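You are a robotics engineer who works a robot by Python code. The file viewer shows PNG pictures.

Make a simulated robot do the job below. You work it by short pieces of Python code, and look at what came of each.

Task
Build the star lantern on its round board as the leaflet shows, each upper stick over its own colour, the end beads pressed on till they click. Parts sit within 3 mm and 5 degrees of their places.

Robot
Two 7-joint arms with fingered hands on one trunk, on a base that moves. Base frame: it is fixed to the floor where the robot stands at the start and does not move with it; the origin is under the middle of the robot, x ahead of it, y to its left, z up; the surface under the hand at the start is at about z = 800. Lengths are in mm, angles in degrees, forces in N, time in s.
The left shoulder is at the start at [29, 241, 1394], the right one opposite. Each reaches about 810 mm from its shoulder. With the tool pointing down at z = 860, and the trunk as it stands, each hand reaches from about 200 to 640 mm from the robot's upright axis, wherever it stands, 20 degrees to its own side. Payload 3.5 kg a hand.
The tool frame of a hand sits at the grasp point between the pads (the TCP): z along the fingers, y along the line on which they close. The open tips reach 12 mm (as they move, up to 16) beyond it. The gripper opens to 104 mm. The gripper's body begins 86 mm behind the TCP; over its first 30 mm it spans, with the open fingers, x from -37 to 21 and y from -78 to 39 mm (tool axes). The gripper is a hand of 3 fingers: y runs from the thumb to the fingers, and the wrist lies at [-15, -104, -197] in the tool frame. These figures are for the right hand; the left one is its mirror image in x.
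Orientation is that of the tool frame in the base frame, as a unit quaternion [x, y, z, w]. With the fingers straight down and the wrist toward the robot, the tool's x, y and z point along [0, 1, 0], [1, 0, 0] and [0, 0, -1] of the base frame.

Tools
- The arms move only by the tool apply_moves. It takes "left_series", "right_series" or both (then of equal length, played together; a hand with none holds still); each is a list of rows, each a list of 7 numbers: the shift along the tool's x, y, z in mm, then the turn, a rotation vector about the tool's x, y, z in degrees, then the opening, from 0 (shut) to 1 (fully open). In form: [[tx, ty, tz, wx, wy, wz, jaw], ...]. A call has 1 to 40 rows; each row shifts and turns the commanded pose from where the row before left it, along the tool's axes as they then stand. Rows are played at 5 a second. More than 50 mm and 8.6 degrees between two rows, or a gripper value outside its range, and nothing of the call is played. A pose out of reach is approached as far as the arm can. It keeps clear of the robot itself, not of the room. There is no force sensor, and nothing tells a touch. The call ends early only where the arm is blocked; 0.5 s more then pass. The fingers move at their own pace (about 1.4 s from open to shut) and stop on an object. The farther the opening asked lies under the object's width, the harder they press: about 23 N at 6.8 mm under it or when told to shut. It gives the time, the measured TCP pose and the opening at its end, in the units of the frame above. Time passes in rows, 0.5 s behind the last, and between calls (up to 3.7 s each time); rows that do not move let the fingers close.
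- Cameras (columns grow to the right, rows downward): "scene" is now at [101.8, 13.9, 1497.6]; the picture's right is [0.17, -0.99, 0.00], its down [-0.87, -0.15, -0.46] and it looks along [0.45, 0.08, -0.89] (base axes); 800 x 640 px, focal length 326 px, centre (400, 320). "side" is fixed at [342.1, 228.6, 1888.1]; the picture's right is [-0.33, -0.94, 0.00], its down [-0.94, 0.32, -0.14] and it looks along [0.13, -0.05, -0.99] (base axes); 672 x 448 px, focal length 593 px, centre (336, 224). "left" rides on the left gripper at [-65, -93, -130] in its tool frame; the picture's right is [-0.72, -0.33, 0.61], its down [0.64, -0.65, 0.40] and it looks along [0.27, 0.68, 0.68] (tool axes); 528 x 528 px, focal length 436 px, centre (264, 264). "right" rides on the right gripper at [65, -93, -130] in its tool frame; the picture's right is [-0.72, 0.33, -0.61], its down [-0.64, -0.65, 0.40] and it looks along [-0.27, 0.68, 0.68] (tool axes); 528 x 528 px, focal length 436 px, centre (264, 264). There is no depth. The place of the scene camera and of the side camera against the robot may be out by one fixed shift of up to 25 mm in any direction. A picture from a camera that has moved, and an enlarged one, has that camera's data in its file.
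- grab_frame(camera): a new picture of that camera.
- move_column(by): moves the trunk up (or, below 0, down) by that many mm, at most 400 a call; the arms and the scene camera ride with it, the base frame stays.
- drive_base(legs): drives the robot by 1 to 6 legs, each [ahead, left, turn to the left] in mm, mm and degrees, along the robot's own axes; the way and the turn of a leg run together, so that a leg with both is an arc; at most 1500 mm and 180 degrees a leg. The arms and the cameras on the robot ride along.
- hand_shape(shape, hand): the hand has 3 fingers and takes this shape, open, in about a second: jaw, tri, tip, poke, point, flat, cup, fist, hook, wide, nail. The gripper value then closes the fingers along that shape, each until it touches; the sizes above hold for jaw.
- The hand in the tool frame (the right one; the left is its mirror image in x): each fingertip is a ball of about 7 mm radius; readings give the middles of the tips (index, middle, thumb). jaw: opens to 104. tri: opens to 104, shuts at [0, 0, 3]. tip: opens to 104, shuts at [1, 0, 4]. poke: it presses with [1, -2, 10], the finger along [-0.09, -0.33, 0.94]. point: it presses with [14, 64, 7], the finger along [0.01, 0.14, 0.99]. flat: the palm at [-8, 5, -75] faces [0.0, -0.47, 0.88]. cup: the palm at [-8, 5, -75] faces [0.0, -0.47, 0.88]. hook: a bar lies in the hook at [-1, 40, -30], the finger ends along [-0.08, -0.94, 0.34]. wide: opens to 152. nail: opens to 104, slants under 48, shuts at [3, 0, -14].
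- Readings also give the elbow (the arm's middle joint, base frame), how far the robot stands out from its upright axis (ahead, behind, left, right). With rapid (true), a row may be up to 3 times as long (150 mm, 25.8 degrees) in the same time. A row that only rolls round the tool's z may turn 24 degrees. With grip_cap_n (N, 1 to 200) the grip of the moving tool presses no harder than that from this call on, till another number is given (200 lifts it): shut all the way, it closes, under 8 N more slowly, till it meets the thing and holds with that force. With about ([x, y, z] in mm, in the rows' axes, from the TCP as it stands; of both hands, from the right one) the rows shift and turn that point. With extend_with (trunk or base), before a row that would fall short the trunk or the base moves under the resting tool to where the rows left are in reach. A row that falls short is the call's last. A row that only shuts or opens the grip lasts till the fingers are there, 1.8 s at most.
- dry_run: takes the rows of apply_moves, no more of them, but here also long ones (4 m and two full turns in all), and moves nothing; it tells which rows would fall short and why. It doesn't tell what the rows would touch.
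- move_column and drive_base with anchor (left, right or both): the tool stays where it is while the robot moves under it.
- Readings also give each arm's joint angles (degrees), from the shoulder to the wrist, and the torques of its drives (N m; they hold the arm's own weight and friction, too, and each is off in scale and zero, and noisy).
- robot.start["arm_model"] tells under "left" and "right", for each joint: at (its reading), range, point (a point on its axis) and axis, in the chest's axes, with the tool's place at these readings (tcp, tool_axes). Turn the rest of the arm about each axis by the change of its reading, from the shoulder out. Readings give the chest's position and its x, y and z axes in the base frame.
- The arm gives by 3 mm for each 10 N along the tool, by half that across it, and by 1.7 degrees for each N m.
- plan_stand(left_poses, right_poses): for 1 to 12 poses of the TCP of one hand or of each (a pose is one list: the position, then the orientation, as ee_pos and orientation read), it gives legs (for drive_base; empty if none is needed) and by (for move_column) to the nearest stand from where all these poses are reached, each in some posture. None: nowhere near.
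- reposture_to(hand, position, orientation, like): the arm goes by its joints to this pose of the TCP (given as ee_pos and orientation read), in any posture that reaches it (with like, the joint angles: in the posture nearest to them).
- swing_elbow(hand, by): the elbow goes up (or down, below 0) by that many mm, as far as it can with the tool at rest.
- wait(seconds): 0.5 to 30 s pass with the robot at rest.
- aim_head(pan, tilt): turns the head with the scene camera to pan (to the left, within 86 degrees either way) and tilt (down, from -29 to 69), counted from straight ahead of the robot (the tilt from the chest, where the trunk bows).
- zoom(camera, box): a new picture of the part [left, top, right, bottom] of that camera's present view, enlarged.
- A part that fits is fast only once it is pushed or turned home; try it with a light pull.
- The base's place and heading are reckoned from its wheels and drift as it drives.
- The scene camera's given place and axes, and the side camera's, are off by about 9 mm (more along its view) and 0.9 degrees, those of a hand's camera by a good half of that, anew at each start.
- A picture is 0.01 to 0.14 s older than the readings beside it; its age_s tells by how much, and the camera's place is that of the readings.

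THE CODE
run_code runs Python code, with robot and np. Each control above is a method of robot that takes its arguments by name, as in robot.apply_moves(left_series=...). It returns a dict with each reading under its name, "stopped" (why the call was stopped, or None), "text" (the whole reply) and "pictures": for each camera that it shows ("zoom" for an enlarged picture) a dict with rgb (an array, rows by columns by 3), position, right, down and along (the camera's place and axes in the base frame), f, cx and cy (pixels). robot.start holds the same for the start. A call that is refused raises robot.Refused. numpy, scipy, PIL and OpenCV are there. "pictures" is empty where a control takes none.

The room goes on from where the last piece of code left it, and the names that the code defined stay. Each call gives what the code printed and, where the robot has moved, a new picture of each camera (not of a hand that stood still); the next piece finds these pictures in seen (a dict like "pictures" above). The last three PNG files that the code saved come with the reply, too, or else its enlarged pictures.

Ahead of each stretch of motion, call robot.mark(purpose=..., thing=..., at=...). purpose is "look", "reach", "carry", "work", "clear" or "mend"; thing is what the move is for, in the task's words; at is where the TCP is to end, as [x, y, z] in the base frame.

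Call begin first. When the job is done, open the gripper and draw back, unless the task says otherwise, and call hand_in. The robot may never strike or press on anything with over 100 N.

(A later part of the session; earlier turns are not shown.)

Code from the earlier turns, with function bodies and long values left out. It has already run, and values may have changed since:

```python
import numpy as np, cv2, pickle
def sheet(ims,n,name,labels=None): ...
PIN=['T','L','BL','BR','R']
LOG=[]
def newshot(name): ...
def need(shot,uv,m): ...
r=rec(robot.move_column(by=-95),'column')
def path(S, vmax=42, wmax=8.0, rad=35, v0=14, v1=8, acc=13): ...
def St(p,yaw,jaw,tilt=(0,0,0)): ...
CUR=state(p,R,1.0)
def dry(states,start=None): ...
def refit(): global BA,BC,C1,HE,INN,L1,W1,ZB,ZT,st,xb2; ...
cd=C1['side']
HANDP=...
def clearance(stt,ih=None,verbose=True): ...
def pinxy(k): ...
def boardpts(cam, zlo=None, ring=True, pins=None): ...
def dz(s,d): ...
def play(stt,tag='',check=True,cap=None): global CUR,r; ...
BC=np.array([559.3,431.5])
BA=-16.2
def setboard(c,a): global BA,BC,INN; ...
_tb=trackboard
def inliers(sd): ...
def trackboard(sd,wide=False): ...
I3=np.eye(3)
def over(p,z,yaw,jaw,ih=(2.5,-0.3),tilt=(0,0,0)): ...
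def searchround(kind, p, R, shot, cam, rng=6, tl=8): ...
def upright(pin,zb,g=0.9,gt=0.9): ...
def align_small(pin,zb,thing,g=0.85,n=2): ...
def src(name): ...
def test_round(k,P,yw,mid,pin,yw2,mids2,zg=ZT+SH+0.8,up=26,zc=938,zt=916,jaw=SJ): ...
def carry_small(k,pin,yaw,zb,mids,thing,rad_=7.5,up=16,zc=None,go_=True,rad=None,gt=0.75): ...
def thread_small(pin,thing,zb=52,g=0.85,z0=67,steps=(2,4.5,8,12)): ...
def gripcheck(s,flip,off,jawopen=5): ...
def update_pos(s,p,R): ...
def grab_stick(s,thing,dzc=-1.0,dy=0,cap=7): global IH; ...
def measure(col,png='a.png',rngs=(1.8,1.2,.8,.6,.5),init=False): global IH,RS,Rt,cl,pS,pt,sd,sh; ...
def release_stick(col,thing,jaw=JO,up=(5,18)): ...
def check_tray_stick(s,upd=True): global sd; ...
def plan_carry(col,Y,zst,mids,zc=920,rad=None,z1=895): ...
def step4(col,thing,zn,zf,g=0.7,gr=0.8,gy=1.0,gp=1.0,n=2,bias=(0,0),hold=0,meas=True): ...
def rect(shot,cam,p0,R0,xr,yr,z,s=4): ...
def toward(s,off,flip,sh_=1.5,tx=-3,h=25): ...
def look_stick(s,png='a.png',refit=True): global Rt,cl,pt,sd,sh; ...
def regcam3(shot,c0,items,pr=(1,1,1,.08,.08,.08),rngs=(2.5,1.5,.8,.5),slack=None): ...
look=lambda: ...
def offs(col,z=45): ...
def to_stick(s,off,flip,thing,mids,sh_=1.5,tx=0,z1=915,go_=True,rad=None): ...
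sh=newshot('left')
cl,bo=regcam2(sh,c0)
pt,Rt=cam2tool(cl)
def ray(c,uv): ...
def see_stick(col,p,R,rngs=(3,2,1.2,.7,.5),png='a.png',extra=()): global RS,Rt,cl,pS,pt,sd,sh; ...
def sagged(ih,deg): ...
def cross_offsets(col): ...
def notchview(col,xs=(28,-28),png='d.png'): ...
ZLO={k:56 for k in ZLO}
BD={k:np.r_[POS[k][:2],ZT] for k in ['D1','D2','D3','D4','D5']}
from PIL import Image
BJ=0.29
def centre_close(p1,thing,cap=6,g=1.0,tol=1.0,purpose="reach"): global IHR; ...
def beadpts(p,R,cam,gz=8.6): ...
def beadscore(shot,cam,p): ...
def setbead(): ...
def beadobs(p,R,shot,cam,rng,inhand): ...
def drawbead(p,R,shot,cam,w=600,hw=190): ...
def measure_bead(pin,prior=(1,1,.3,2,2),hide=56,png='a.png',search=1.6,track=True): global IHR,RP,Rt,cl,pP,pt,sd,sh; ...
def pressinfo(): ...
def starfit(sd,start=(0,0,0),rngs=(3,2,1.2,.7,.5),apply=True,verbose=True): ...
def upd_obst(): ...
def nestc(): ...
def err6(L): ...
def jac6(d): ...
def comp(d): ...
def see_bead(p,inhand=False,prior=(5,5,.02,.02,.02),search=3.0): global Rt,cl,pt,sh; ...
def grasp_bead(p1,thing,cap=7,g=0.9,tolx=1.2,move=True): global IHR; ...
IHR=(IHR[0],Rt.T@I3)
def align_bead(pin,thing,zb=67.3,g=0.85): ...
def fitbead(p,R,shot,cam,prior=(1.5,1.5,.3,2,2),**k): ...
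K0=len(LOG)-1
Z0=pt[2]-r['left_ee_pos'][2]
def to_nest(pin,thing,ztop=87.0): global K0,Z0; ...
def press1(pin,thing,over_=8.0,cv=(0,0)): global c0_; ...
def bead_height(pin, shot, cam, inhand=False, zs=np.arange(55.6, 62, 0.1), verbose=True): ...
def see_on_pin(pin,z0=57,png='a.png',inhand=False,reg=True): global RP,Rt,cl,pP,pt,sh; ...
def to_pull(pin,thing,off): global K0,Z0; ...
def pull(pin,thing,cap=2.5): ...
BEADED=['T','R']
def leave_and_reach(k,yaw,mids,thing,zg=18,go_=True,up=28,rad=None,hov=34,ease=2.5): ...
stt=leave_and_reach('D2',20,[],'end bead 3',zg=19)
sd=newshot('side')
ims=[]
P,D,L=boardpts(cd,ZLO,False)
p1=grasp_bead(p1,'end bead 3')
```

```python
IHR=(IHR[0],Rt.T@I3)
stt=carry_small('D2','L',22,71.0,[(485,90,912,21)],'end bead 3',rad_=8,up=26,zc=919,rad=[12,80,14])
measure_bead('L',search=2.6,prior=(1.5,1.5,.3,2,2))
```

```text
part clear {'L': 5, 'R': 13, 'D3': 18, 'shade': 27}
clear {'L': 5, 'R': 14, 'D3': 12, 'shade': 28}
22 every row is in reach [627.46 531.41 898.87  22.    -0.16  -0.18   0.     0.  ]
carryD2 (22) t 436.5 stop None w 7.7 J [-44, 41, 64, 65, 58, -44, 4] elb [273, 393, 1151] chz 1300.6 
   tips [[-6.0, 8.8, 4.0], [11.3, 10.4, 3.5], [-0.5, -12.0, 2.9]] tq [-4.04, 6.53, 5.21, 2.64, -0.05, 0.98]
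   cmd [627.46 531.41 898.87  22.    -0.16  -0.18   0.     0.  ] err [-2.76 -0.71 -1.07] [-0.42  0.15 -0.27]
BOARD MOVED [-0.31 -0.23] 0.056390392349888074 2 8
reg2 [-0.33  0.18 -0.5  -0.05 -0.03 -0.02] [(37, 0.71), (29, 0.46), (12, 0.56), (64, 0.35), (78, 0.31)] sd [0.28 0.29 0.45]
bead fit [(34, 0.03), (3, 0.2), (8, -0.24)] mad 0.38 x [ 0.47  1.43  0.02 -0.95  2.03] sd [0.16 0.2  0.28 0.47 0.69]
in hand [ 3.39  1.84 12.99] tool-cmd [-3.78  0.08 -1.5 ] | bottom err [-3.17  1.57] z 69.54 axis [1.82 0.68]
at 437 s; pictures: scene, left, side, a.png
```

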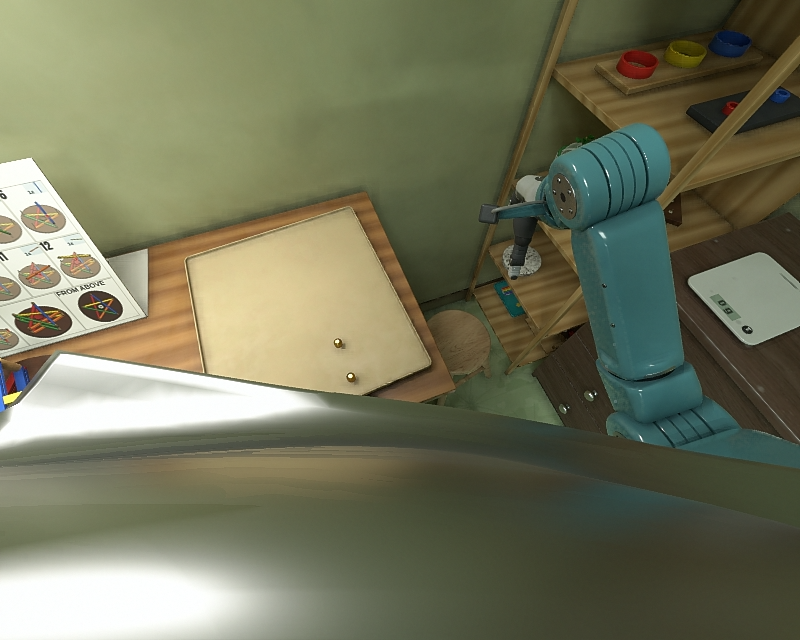

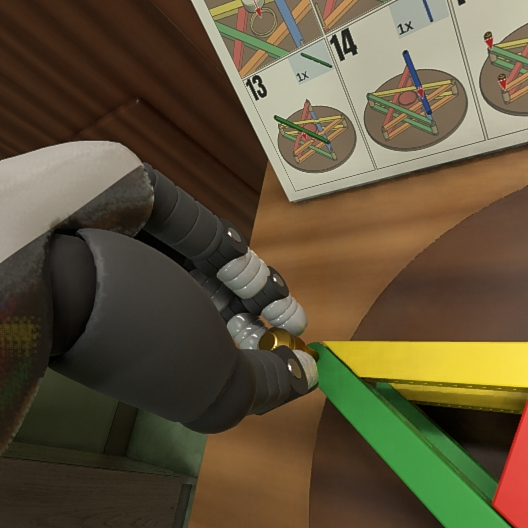

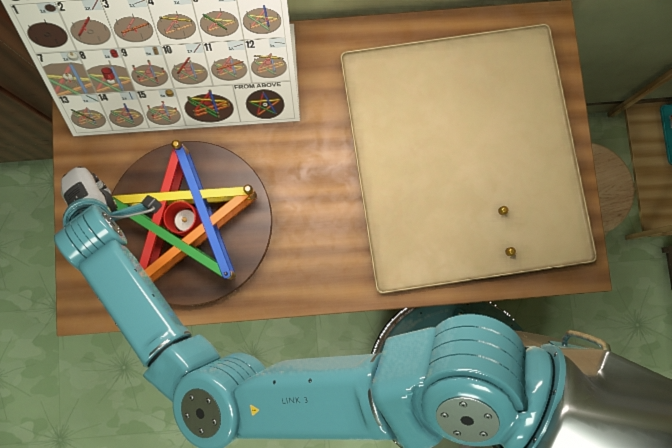

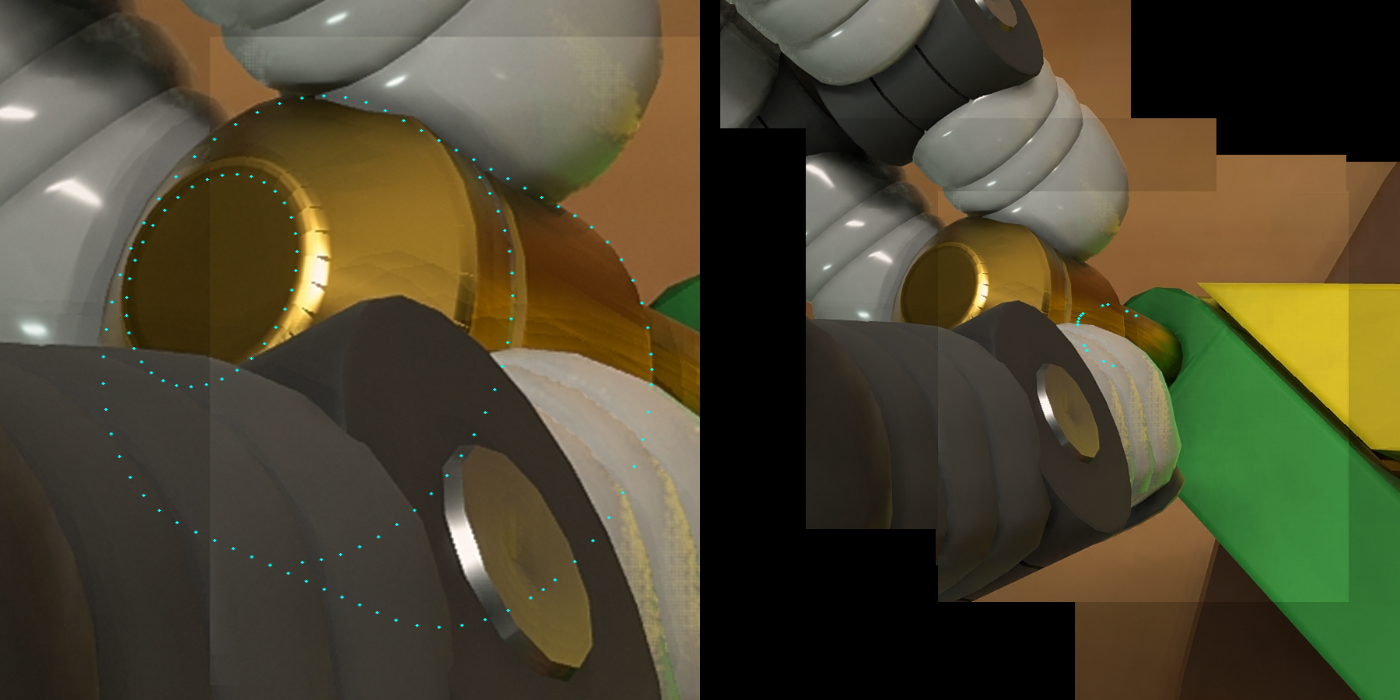

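```python
setboard(BC-np.array([-0.31,-0.23]),BA-0.0564); print(BC,BA); upd_obst()
def trackboard(sd,wide=False):
    x=starfit(sd,apply=False,rngs=(2,1.2,.6,.5),verbose=False); print('board vs sticks baseline',(x-SF0).round(2)); return x-SF0
SF0=np.array([0.19,0.57,-0.09])
for k in PIN:
    if k not in BEADED: ZLO[k]=52.5
measure_bead('L',hide=61,search=1.0)
P,D,L=boardpts(cl,ZLO,False,['L']); c=cl.proj(np.r_[pinxy('L'),ZB+58]); a=np.linspace(0,2*np.pi,40); ring=np.stack([pinxy('L')[0]+2.5*np.cos(a),pinxy('L')[1]+2.5*np.sin(a),ZB+55+0*a],1)
Image.fromarray(sh.crop(c,150,3,cl.proj(np.r_[P,ring]))).save('b.png')
```

```text
[558.06 430.21] -15.8983250768038
board vs sticks baseline [ 0.02 -0.06  0.01]
reg2 [-0.55  0.08 -0.33 -0.03 -0.04 -0.04] [(4, 0.55), (36, 0.64), (32, 0.54), (12, 0.42), (64, 0.37), (77, 0.28)] sd [0.28 0.28 0.45]
bead fit [(35, 0.13), (3, -1.01), (8, -0.11)] mad 0.54 x [ 0.14 -0.04 -0.01  0.38  1.08] sd [0.16 0.19 0.28 0.52 0.73]
in hand [ 3.42  1.82 12.99] tool-cmd [-3.57  0.3  -1.42] | bottom err [-3.39  1.65] z 69.62 axis [2.88 0.34]
at 437 s; pictures: a.png, b.png
```

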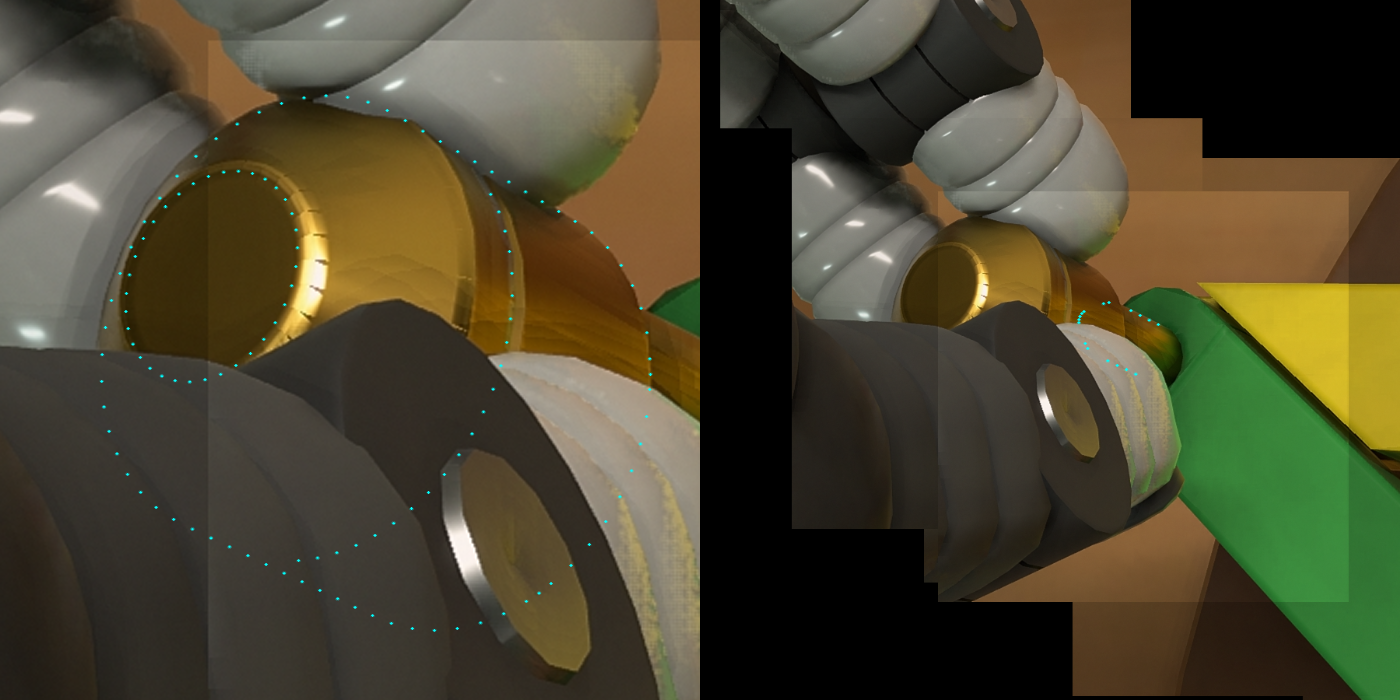

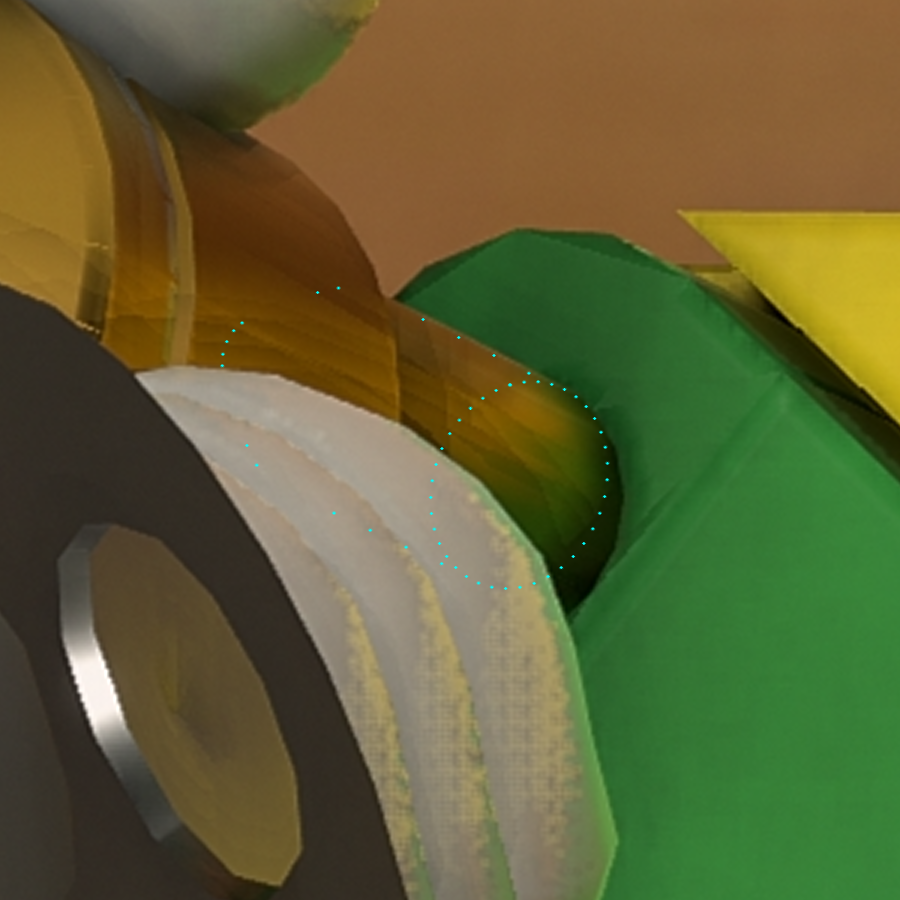

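```python
for k in PIN:
    if k not in BEADED: ZLO[k]=56
align_bead('L','end bead 3',zb=67.5)
```

```text
align (2) t 437.1 stop None w 7.7 J [-44, 42, 63, 64, 59, -44, 4] elb [276, 391, 1150] chz 1300.6 
   tips [[-6.0, 8.8, 4.0], [11.3, 10.4, 3.5], [-0.5, -12.0, 2.9]] tq [-3.39, 7.15, 5.1, 2.19, 0.03, 0.94]
   cmd [630.34 530.01 896.75  22.    -0.16  -0.18   0.     0.  ] err [-3.04 -0.01 -2.15] [ 0.09  0.08 -0.18]
force on hand [-0.62 -0.06  0.94] sd [1.11 0.61 1.55] res [ 0.5   0.69  0.09 -0.41  0.06 -0.06 -0.06]
reg2 [-0.56 -0.06 -0.43 -0.03 -0.04 -0.01] [(31, 0.71), (23, 0.3), (4, 0.67), (67, 0.36), (59, 0.21)] sd [0.29 0.29 0.48]
bead fit [(34, 0.07), (6, -0.59), (8, 0.04)] mad 0.37 x [-0.04  0.01 -0.05  0.63 -0.71] sd [0.16 0.19 0.27 0.43 0.67]
in hand [ 3.49  1.92 13.05] tool-cmd [-3.2   0.01 -0.88] | bottom err [-0.14 -0.01] z 67.96 axis [2.55 0.01]
at 437 s; pictures: scene, left, side, a.png
```

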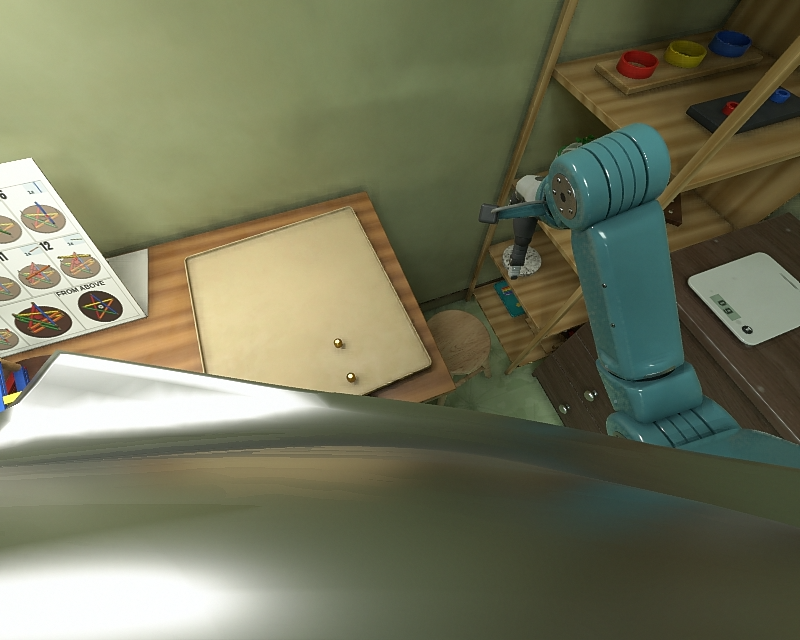

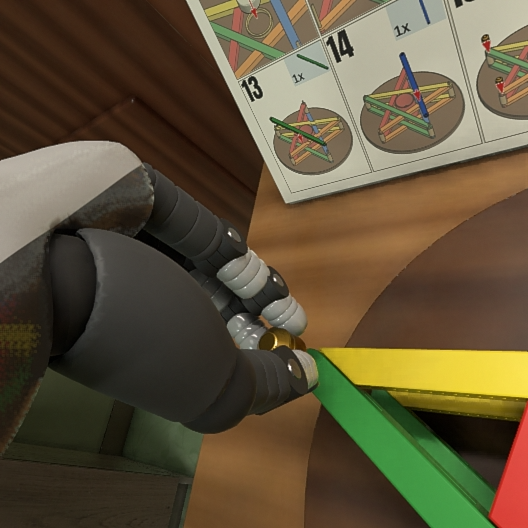

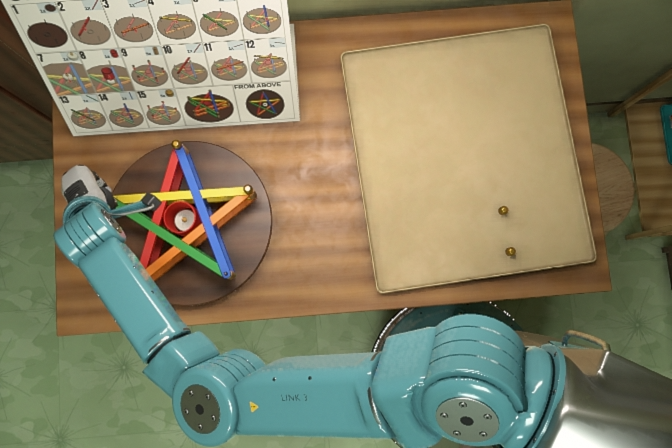

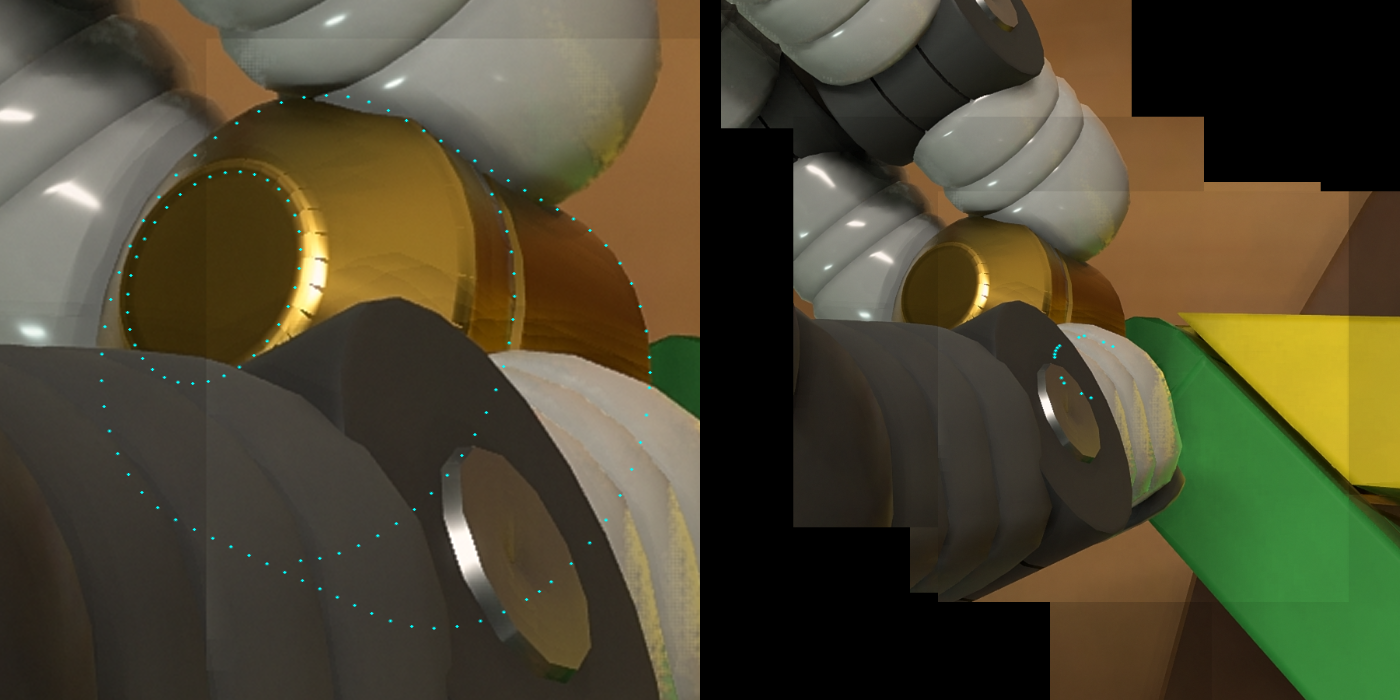

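```python
def thread_bead(pin,thing,zb=60.2):
    global K0,Z0
    K0=len(LOG)-1; Z0=pt[2]-r['left_ee_pos'][2]
    t=upright(pin,65.2,0.8,gt=0); e=dz(t,zb-65.2); robot.mark(purpose="carry",thing=thing,at=list(e[:3]))
    play([t,(t+e)/2,e],'thread',check=False); F=pressinfo(); measure_bead(pin,track=False,prior=(1,1,.6,4,4)); return F
F=thread_bead('L','end bead 3')
```

```text
thread (3) t 438.1 stop None w 7.8 J [-42, 42, 62, 63, 58, -43, 3] elb [275, 388, 1150] chz 1300.6 
   tips [[-6.0, 8.8, 4.0], [11.3, 10.0, 3.3], [-0.5, -12.0, 2.9]] tq [-3.01, 7.18, 4.55, 2.52, 0.28, 0.63]
   cmd [630.46 530.02 888.99  22.    -0.16  -0.18   0.     0.  ] err [-2.56  0.18 -1.39] [ 0.09  0.08 -0.02]
F [0.8 2.1 0. ] tool z 74.01 w 7.8 [[-6.0, 8.8, 4.0], [11.3, 10.0, 3.3], [-0.5, -12.0, 2.9]]
reg2 [-0.27  0.27 -0.84 -0.03 -0.02 -0.01] [(30, 0.77), (17, 0.07), (11, 0.23), (72, 0.31), (52, 0.29)] sd [0.28 0.29 0.44]
bead fit [(27, 0.06), (8, -1.07), (7, -0.2)] mad 0.77 x [ 0.28  0.47 -0.27  1.91  3.14] sd [0.27 0.34 0.49 0.52 0.89]
in hand [ 4.27  2.   13.28] tool-cmd [-2.61 -1.05 -0.71] | bottom err [ 0.36 -0.3 ] z 60.14 axis [ 5.7  -1.83]
at 438 s; pictures: scene, left, side, a.png
```

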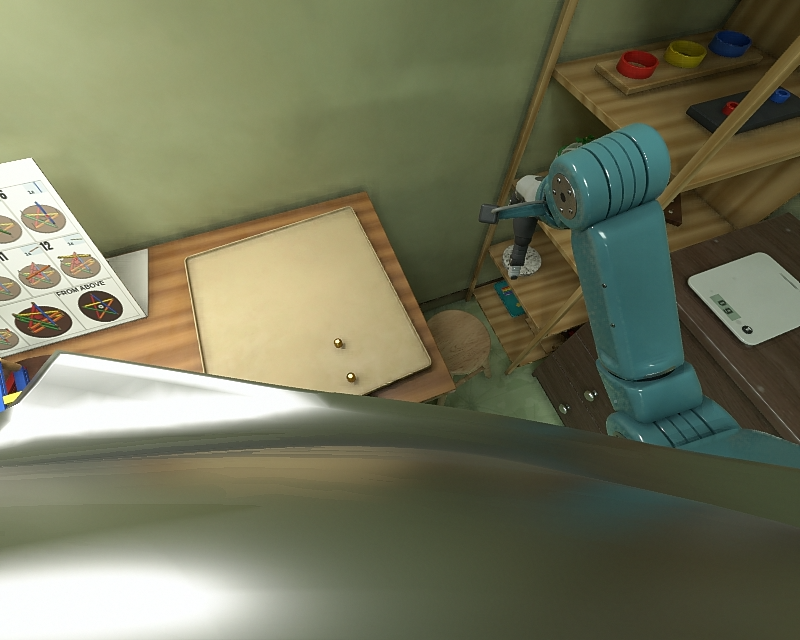

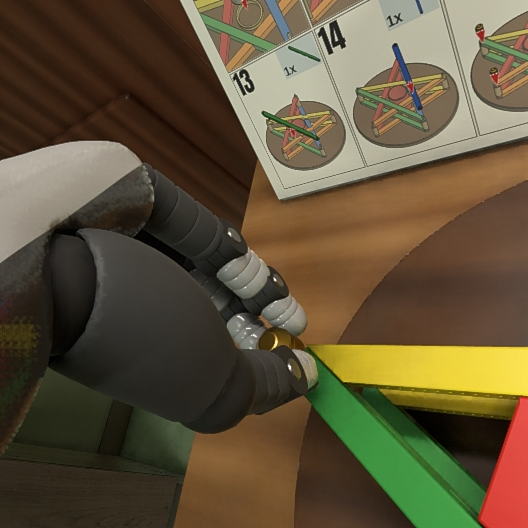

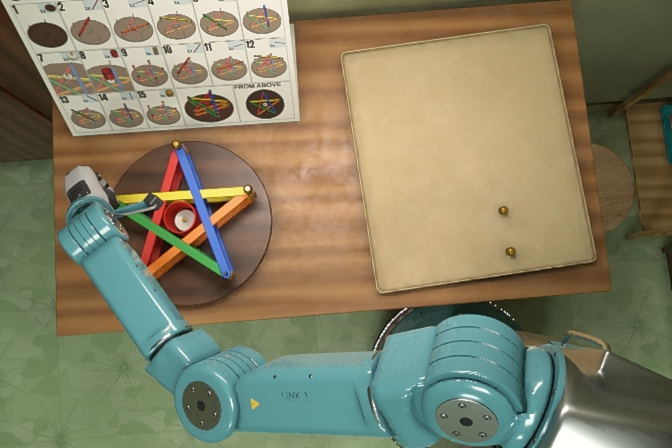

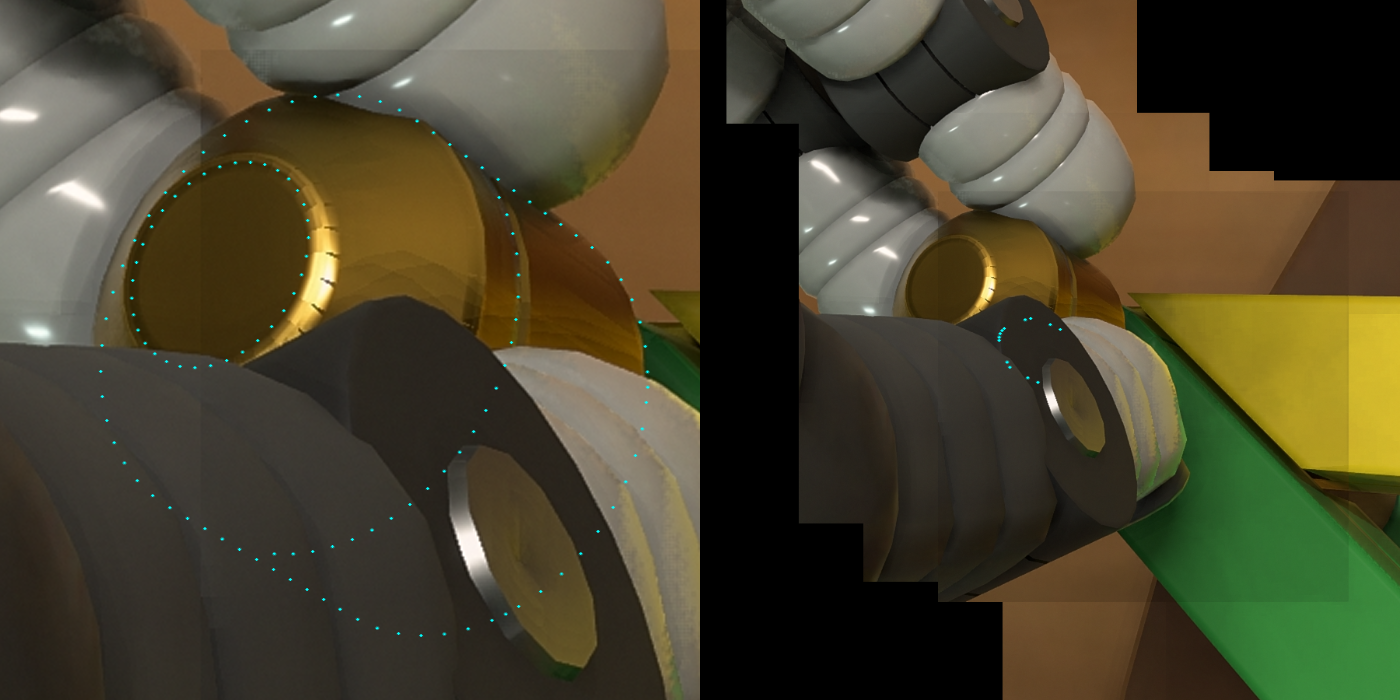

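```python
to_nest('L','end bead 3',ztop=86.5)
```

```text
nest (5) t 442.0 stop None w 0.0 J [-44, 42, 64, 65, 58, -44, 4] elb [274, 393, 1154] chz 1300.6 
   tips [[-5.8, 4.0, 4.2], [11.0, 6.5, 3.5], [0.0, -5.9, 2.5]] tq [-3.39, 6.03, 4.4, 2.3, 0.28, 0.27]
   cmd [628.4  531.4  901.57  22.    -0.16  -0.18   0.     0.  ] err [-1.6  -1.8  -1.97] [-0.07  0.05 -0.02]
reg2 [-0.22 -0.47 -0.52 -0.01 -0.04 -0.03] [(36, 0.59), (22, 0.18), (5, 0.84), (70, 0.38), (65, 0.26)] sd [0.3  0.3  0.48]
bead on L scan z 57.7 side 0.3 score 0.18 fit z 57.34
in tool [ 3.47  1.92 27.55] tool z 84.89
nest [3.  2.5 8.9] tool-cmd [-1.1  -1.53 -1.82]
at 442 s; pictures: scene, left, side, a.png
```

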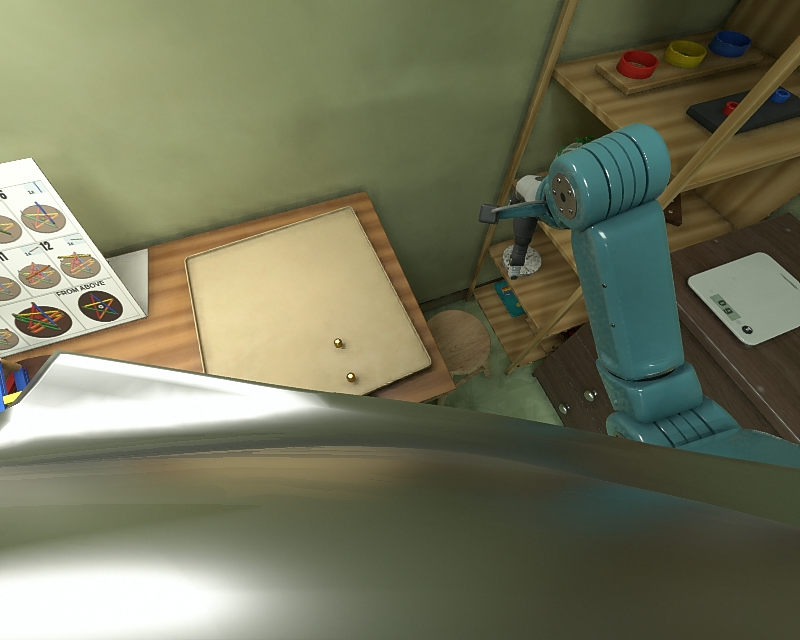

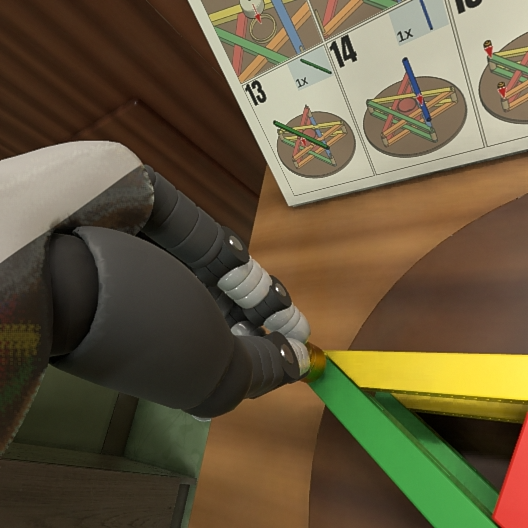

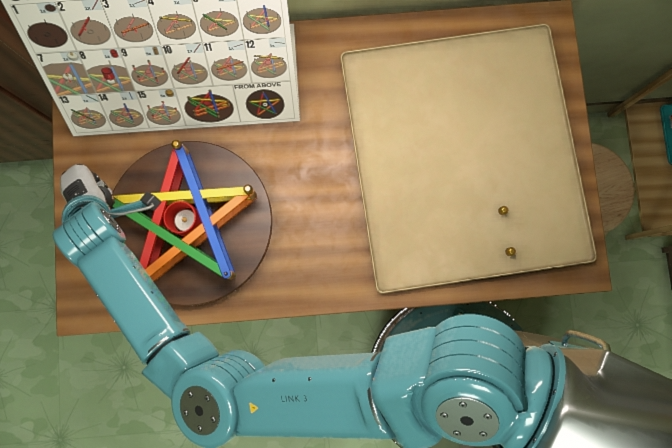

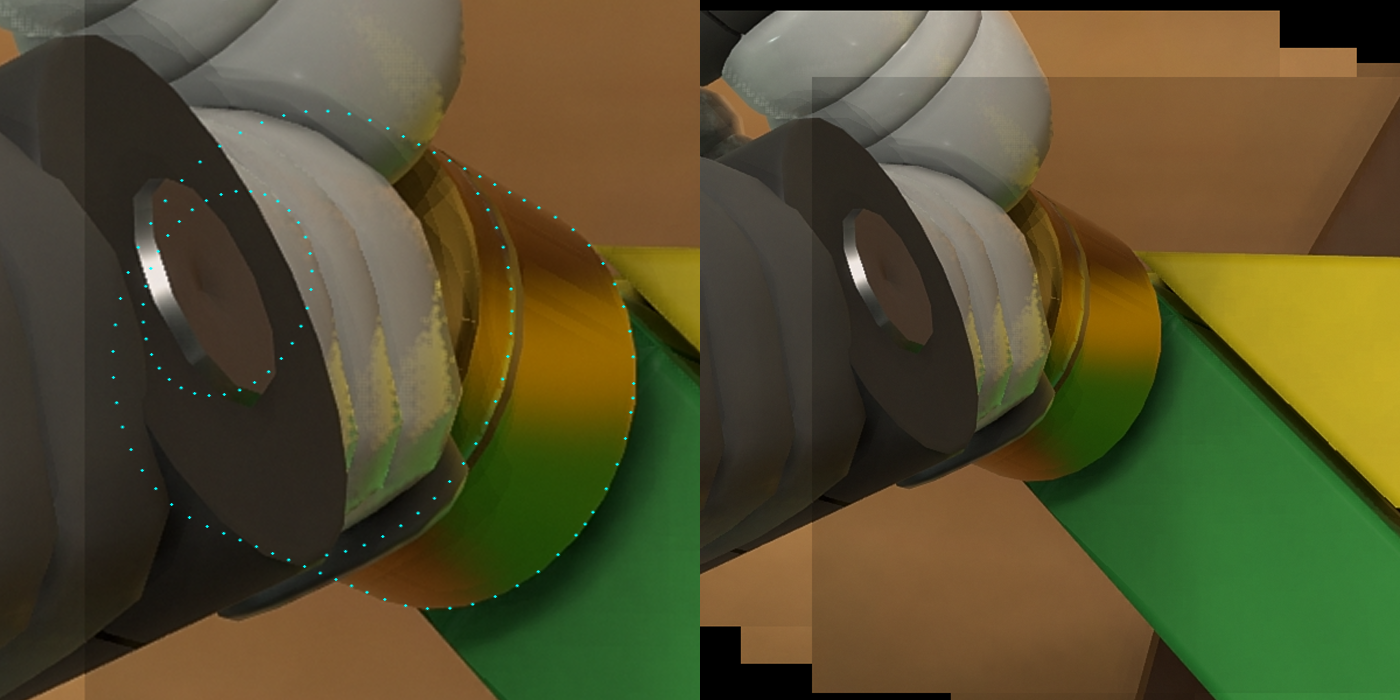

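```python
sh_prev,cl_prev=sh,cl
exec(src('press1').replace('(d[:2]-NEST)*0.8','(d[:2]-NEST)*0.3'))
F=press1('L','end bead 3',over_=10.5,cv=(-0.08,0.05))
```

```text
press (4) t 443.2 stop None w 0.0 J [-43, 42, 63, 63, 59, -43, 3] elb [274, 388, 1149] chz 1300.5 
   tips [[-5.2, 3.9, 3.9], [11.4, 6.5, 2.4], [0.0, -5.9, 2.5]] tq [-3.52, 1.87, -1.28, 0.37, 0.46, -2.52]
   cmd [627.1  532.07 888.98  22.    -0.16  -0.18   0.     0.  ] err [0.4  1.03 8.02] [-0.7  -0.07  0.08]
F [6.4 5.7 9.7] tool z 82.29 w 0.0 [[-5.2, 3.9, 3.9], [11.4, 6.5, 2.4], [0.0, -5.9, 2.5]]
board vs sticks baseline [ 0.02 -0.05  0.01]
reg2 [ 0.01 -0.5  -0.31 -0.02 -0.02 -0.01] [(33, 0.8), (22, 0.22), (2, 0.1), (65, 0.41), (62, 0.26)] sd [0.3  0.3  0.48]
bead on L scan z 56.6 side 0.3 score 0.205 fit z 56.6
in tool [ 1.64  0.11 25.29] tool z 81.9
tool-cmd [1.02 0.11 7.77]
at 443 s; pictures: scene, side, a.png
```

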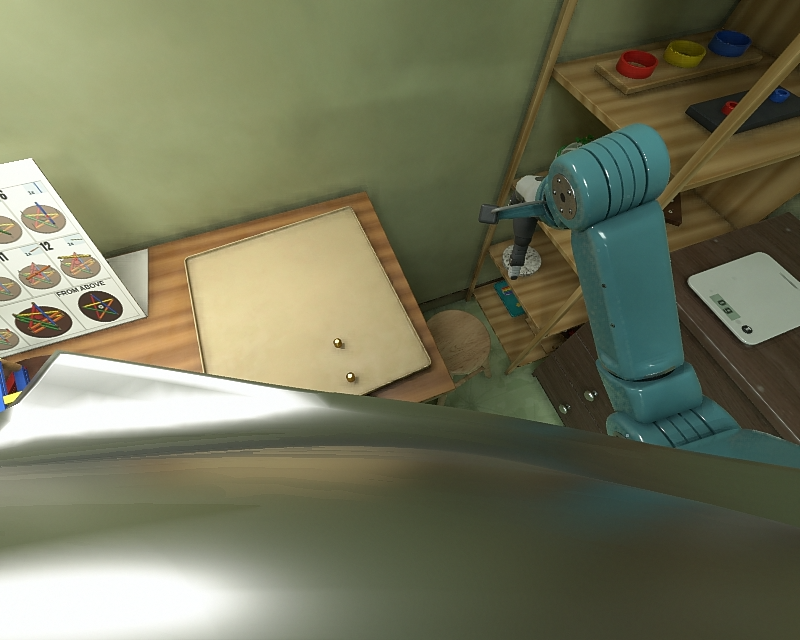

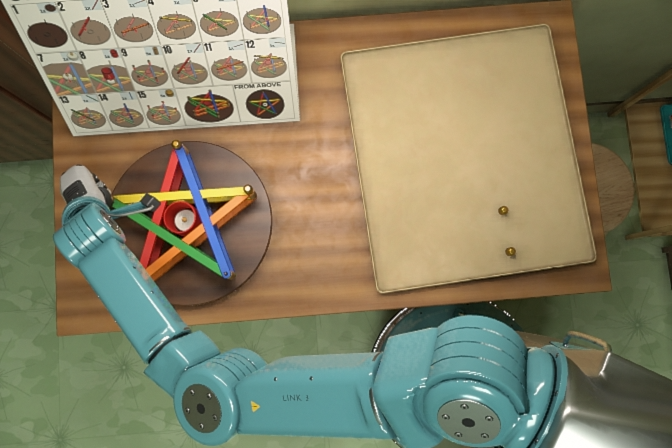

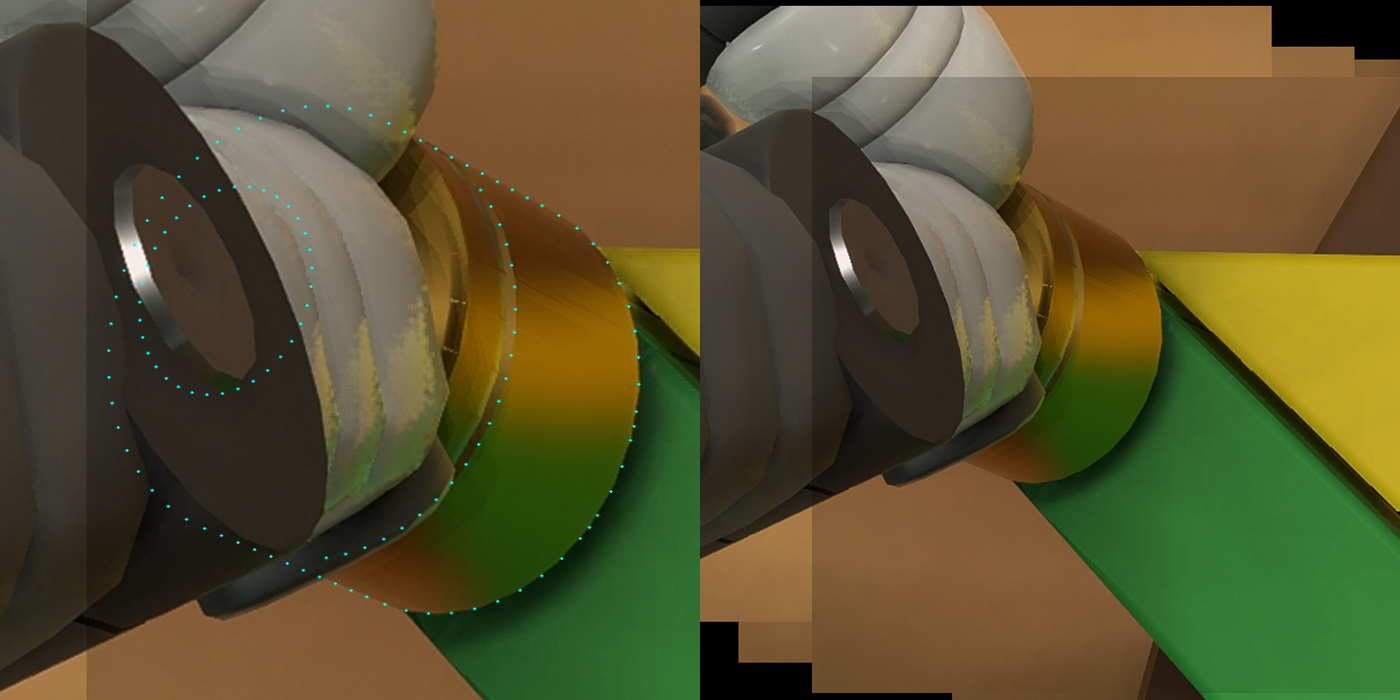

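```python
to_pull('L','end bead 3',np.array([-2.2,-0.9,-1.0]))
```

```text
to pull (5) t 445.2 stop None w 24.6 J [-42, 42, 62, 61, 59, -43, 2] elb [280, 387, 1146] chz 1300.5 
   tips [[-6.3, 19.0, 3.7], [11.0, 19.2, 3.8], [-0.1, -19.6, 3.5]] tq [-3.22, 7.14, 4.76, 2.22, -0.02, 1.02]
   cmd [629.38 533.05 885.46  22.    -0.16  -0.18   0.     0.23] err [-2.98 -0.35 -1.26] [ 0.12 -0.08 -0.18]
reg2 [-0.75  0.18 -0.11 -0.03 -0.02  0.  ] [(31, 0.9), (24, 0.28), (4, 0.61), (70, 0.56), (56, 0.36)] sd [0.29 0.29 0.47]
bead on L scan z 56.7 side 0.3 score 0.406 fit z 56.59
in tool [ 0.54  1.7  13.04] tool z 69.63
tool-cmd [-2.77 -0.37 -0.97]
at 445 s; pictures: scene, left, side, a.png
```

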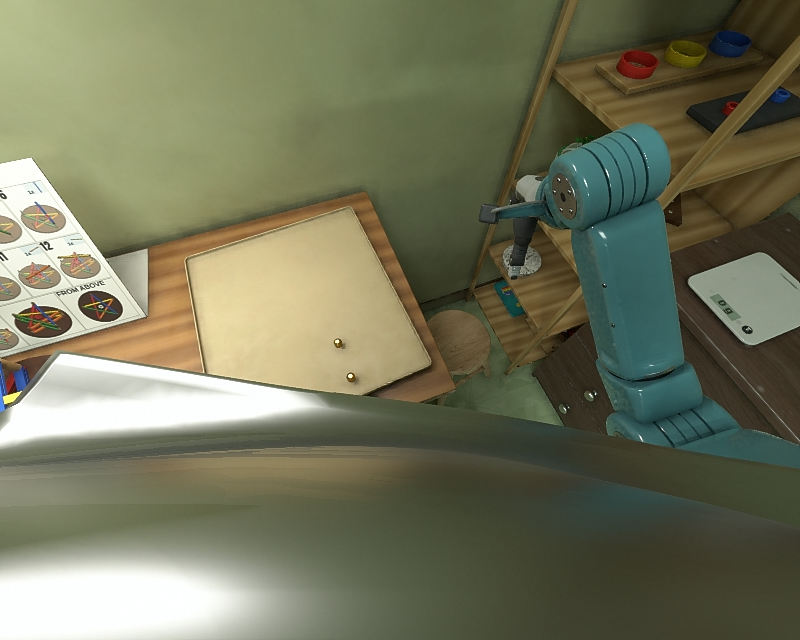

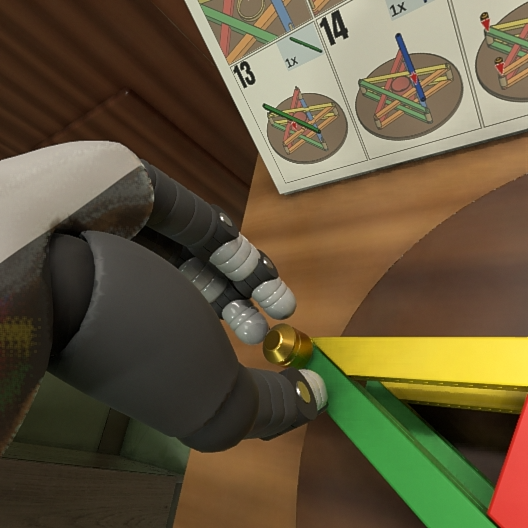

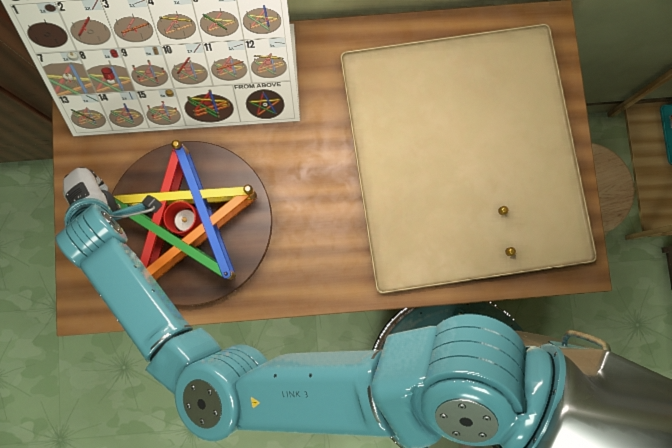

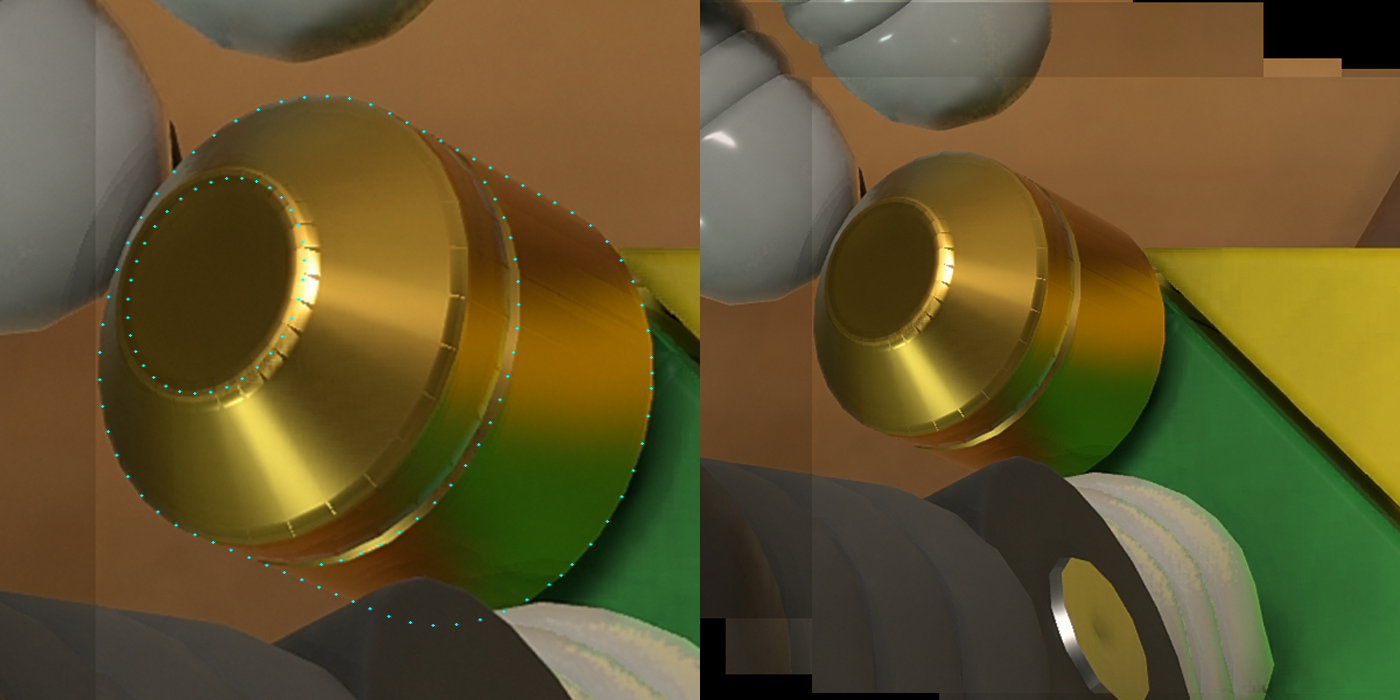

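```python
exec(src('pull').replace('[dz(c,2),dz(c,4),dz(c,5.0)]','[dz(c,2),dz(c,4.2)]'))
pull('L','end bead 3',cap=2.2)
```

```text
pinch (2) t 446.3 stop None w 11.7 J [-42, 42, 62, 61, 59, -43, 2] elb [281, 390, 1147] chz 1300.5 
   tips [[-5.8, 12.5, 3.2], [10.7, 11.1, 3.9], [0.1, -14.4, 2.9]] tq [-3.23, 6.9, 5.1, 2.34, 0.04, 0.96]
   cmd [629.38 533.05 885.46  22.    -0.16  -0.18   0.     0.  ] err [-2.88 -0.45 -1.46] [ 0.12 -0.08 -0.18]
F [ 1.   0.5 -1.2] tool z 69.43 w 11.7 [[-5.8, 12.5, 3.2], [10.7, 11.1, 3.9], [0.1, -14.4, 2.9]]
light pull (2) t 447.0 stop None w 11.6 J [-42, 42, 62, 62, 59, -43, 2] elb [279, 388, 1146] chz 1300.5 
   tips [[-5.8, 12.5, 3.2], [10.7, 11.1, 3.9], [0.1, -14.4, 2.9]] tq [-3.82, 7.57, 5.87, 2.8, 0.11, 1.07]
   cmd [629.38 533.05 889.66  22.    -0.16  -0.18   0.     0.  ] err [-2.38 -0.45 -1.86] [ 0.06 -0.17 -0.27]
F [ 2.5  1.  -4.9] tool z 73.23 w 11.6 [[-5.8, 12.5, 3.2], [10.7, 11.1, 3.9], [0.1, -14.4, 2.9]]
force on hand [ 1.49  0.51 -3.7 ] sd [1.12 0.61 1.57] res [-0.33 -0.1  -0.07  0.01  0.03  0.03  0.01]
board vs sticks baseline [ 0.03 -0.04  0.02]
reg2 [ 0.3   0.07 -0.66 -0.04  0.02 -0.01] [(31, 0.83), (25, 0.25), (4, 0.59), (67, 0.48), (60, 0.33)] sd [0.29 0.29 0.48]
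bead on L scan z 56.6 side 0.3 score 0.327 fit z 56.3
in tool [ 0.71  1.75 16.06] tool z 72.37
at 447 s; pictures: scene, left, side, a.png
```

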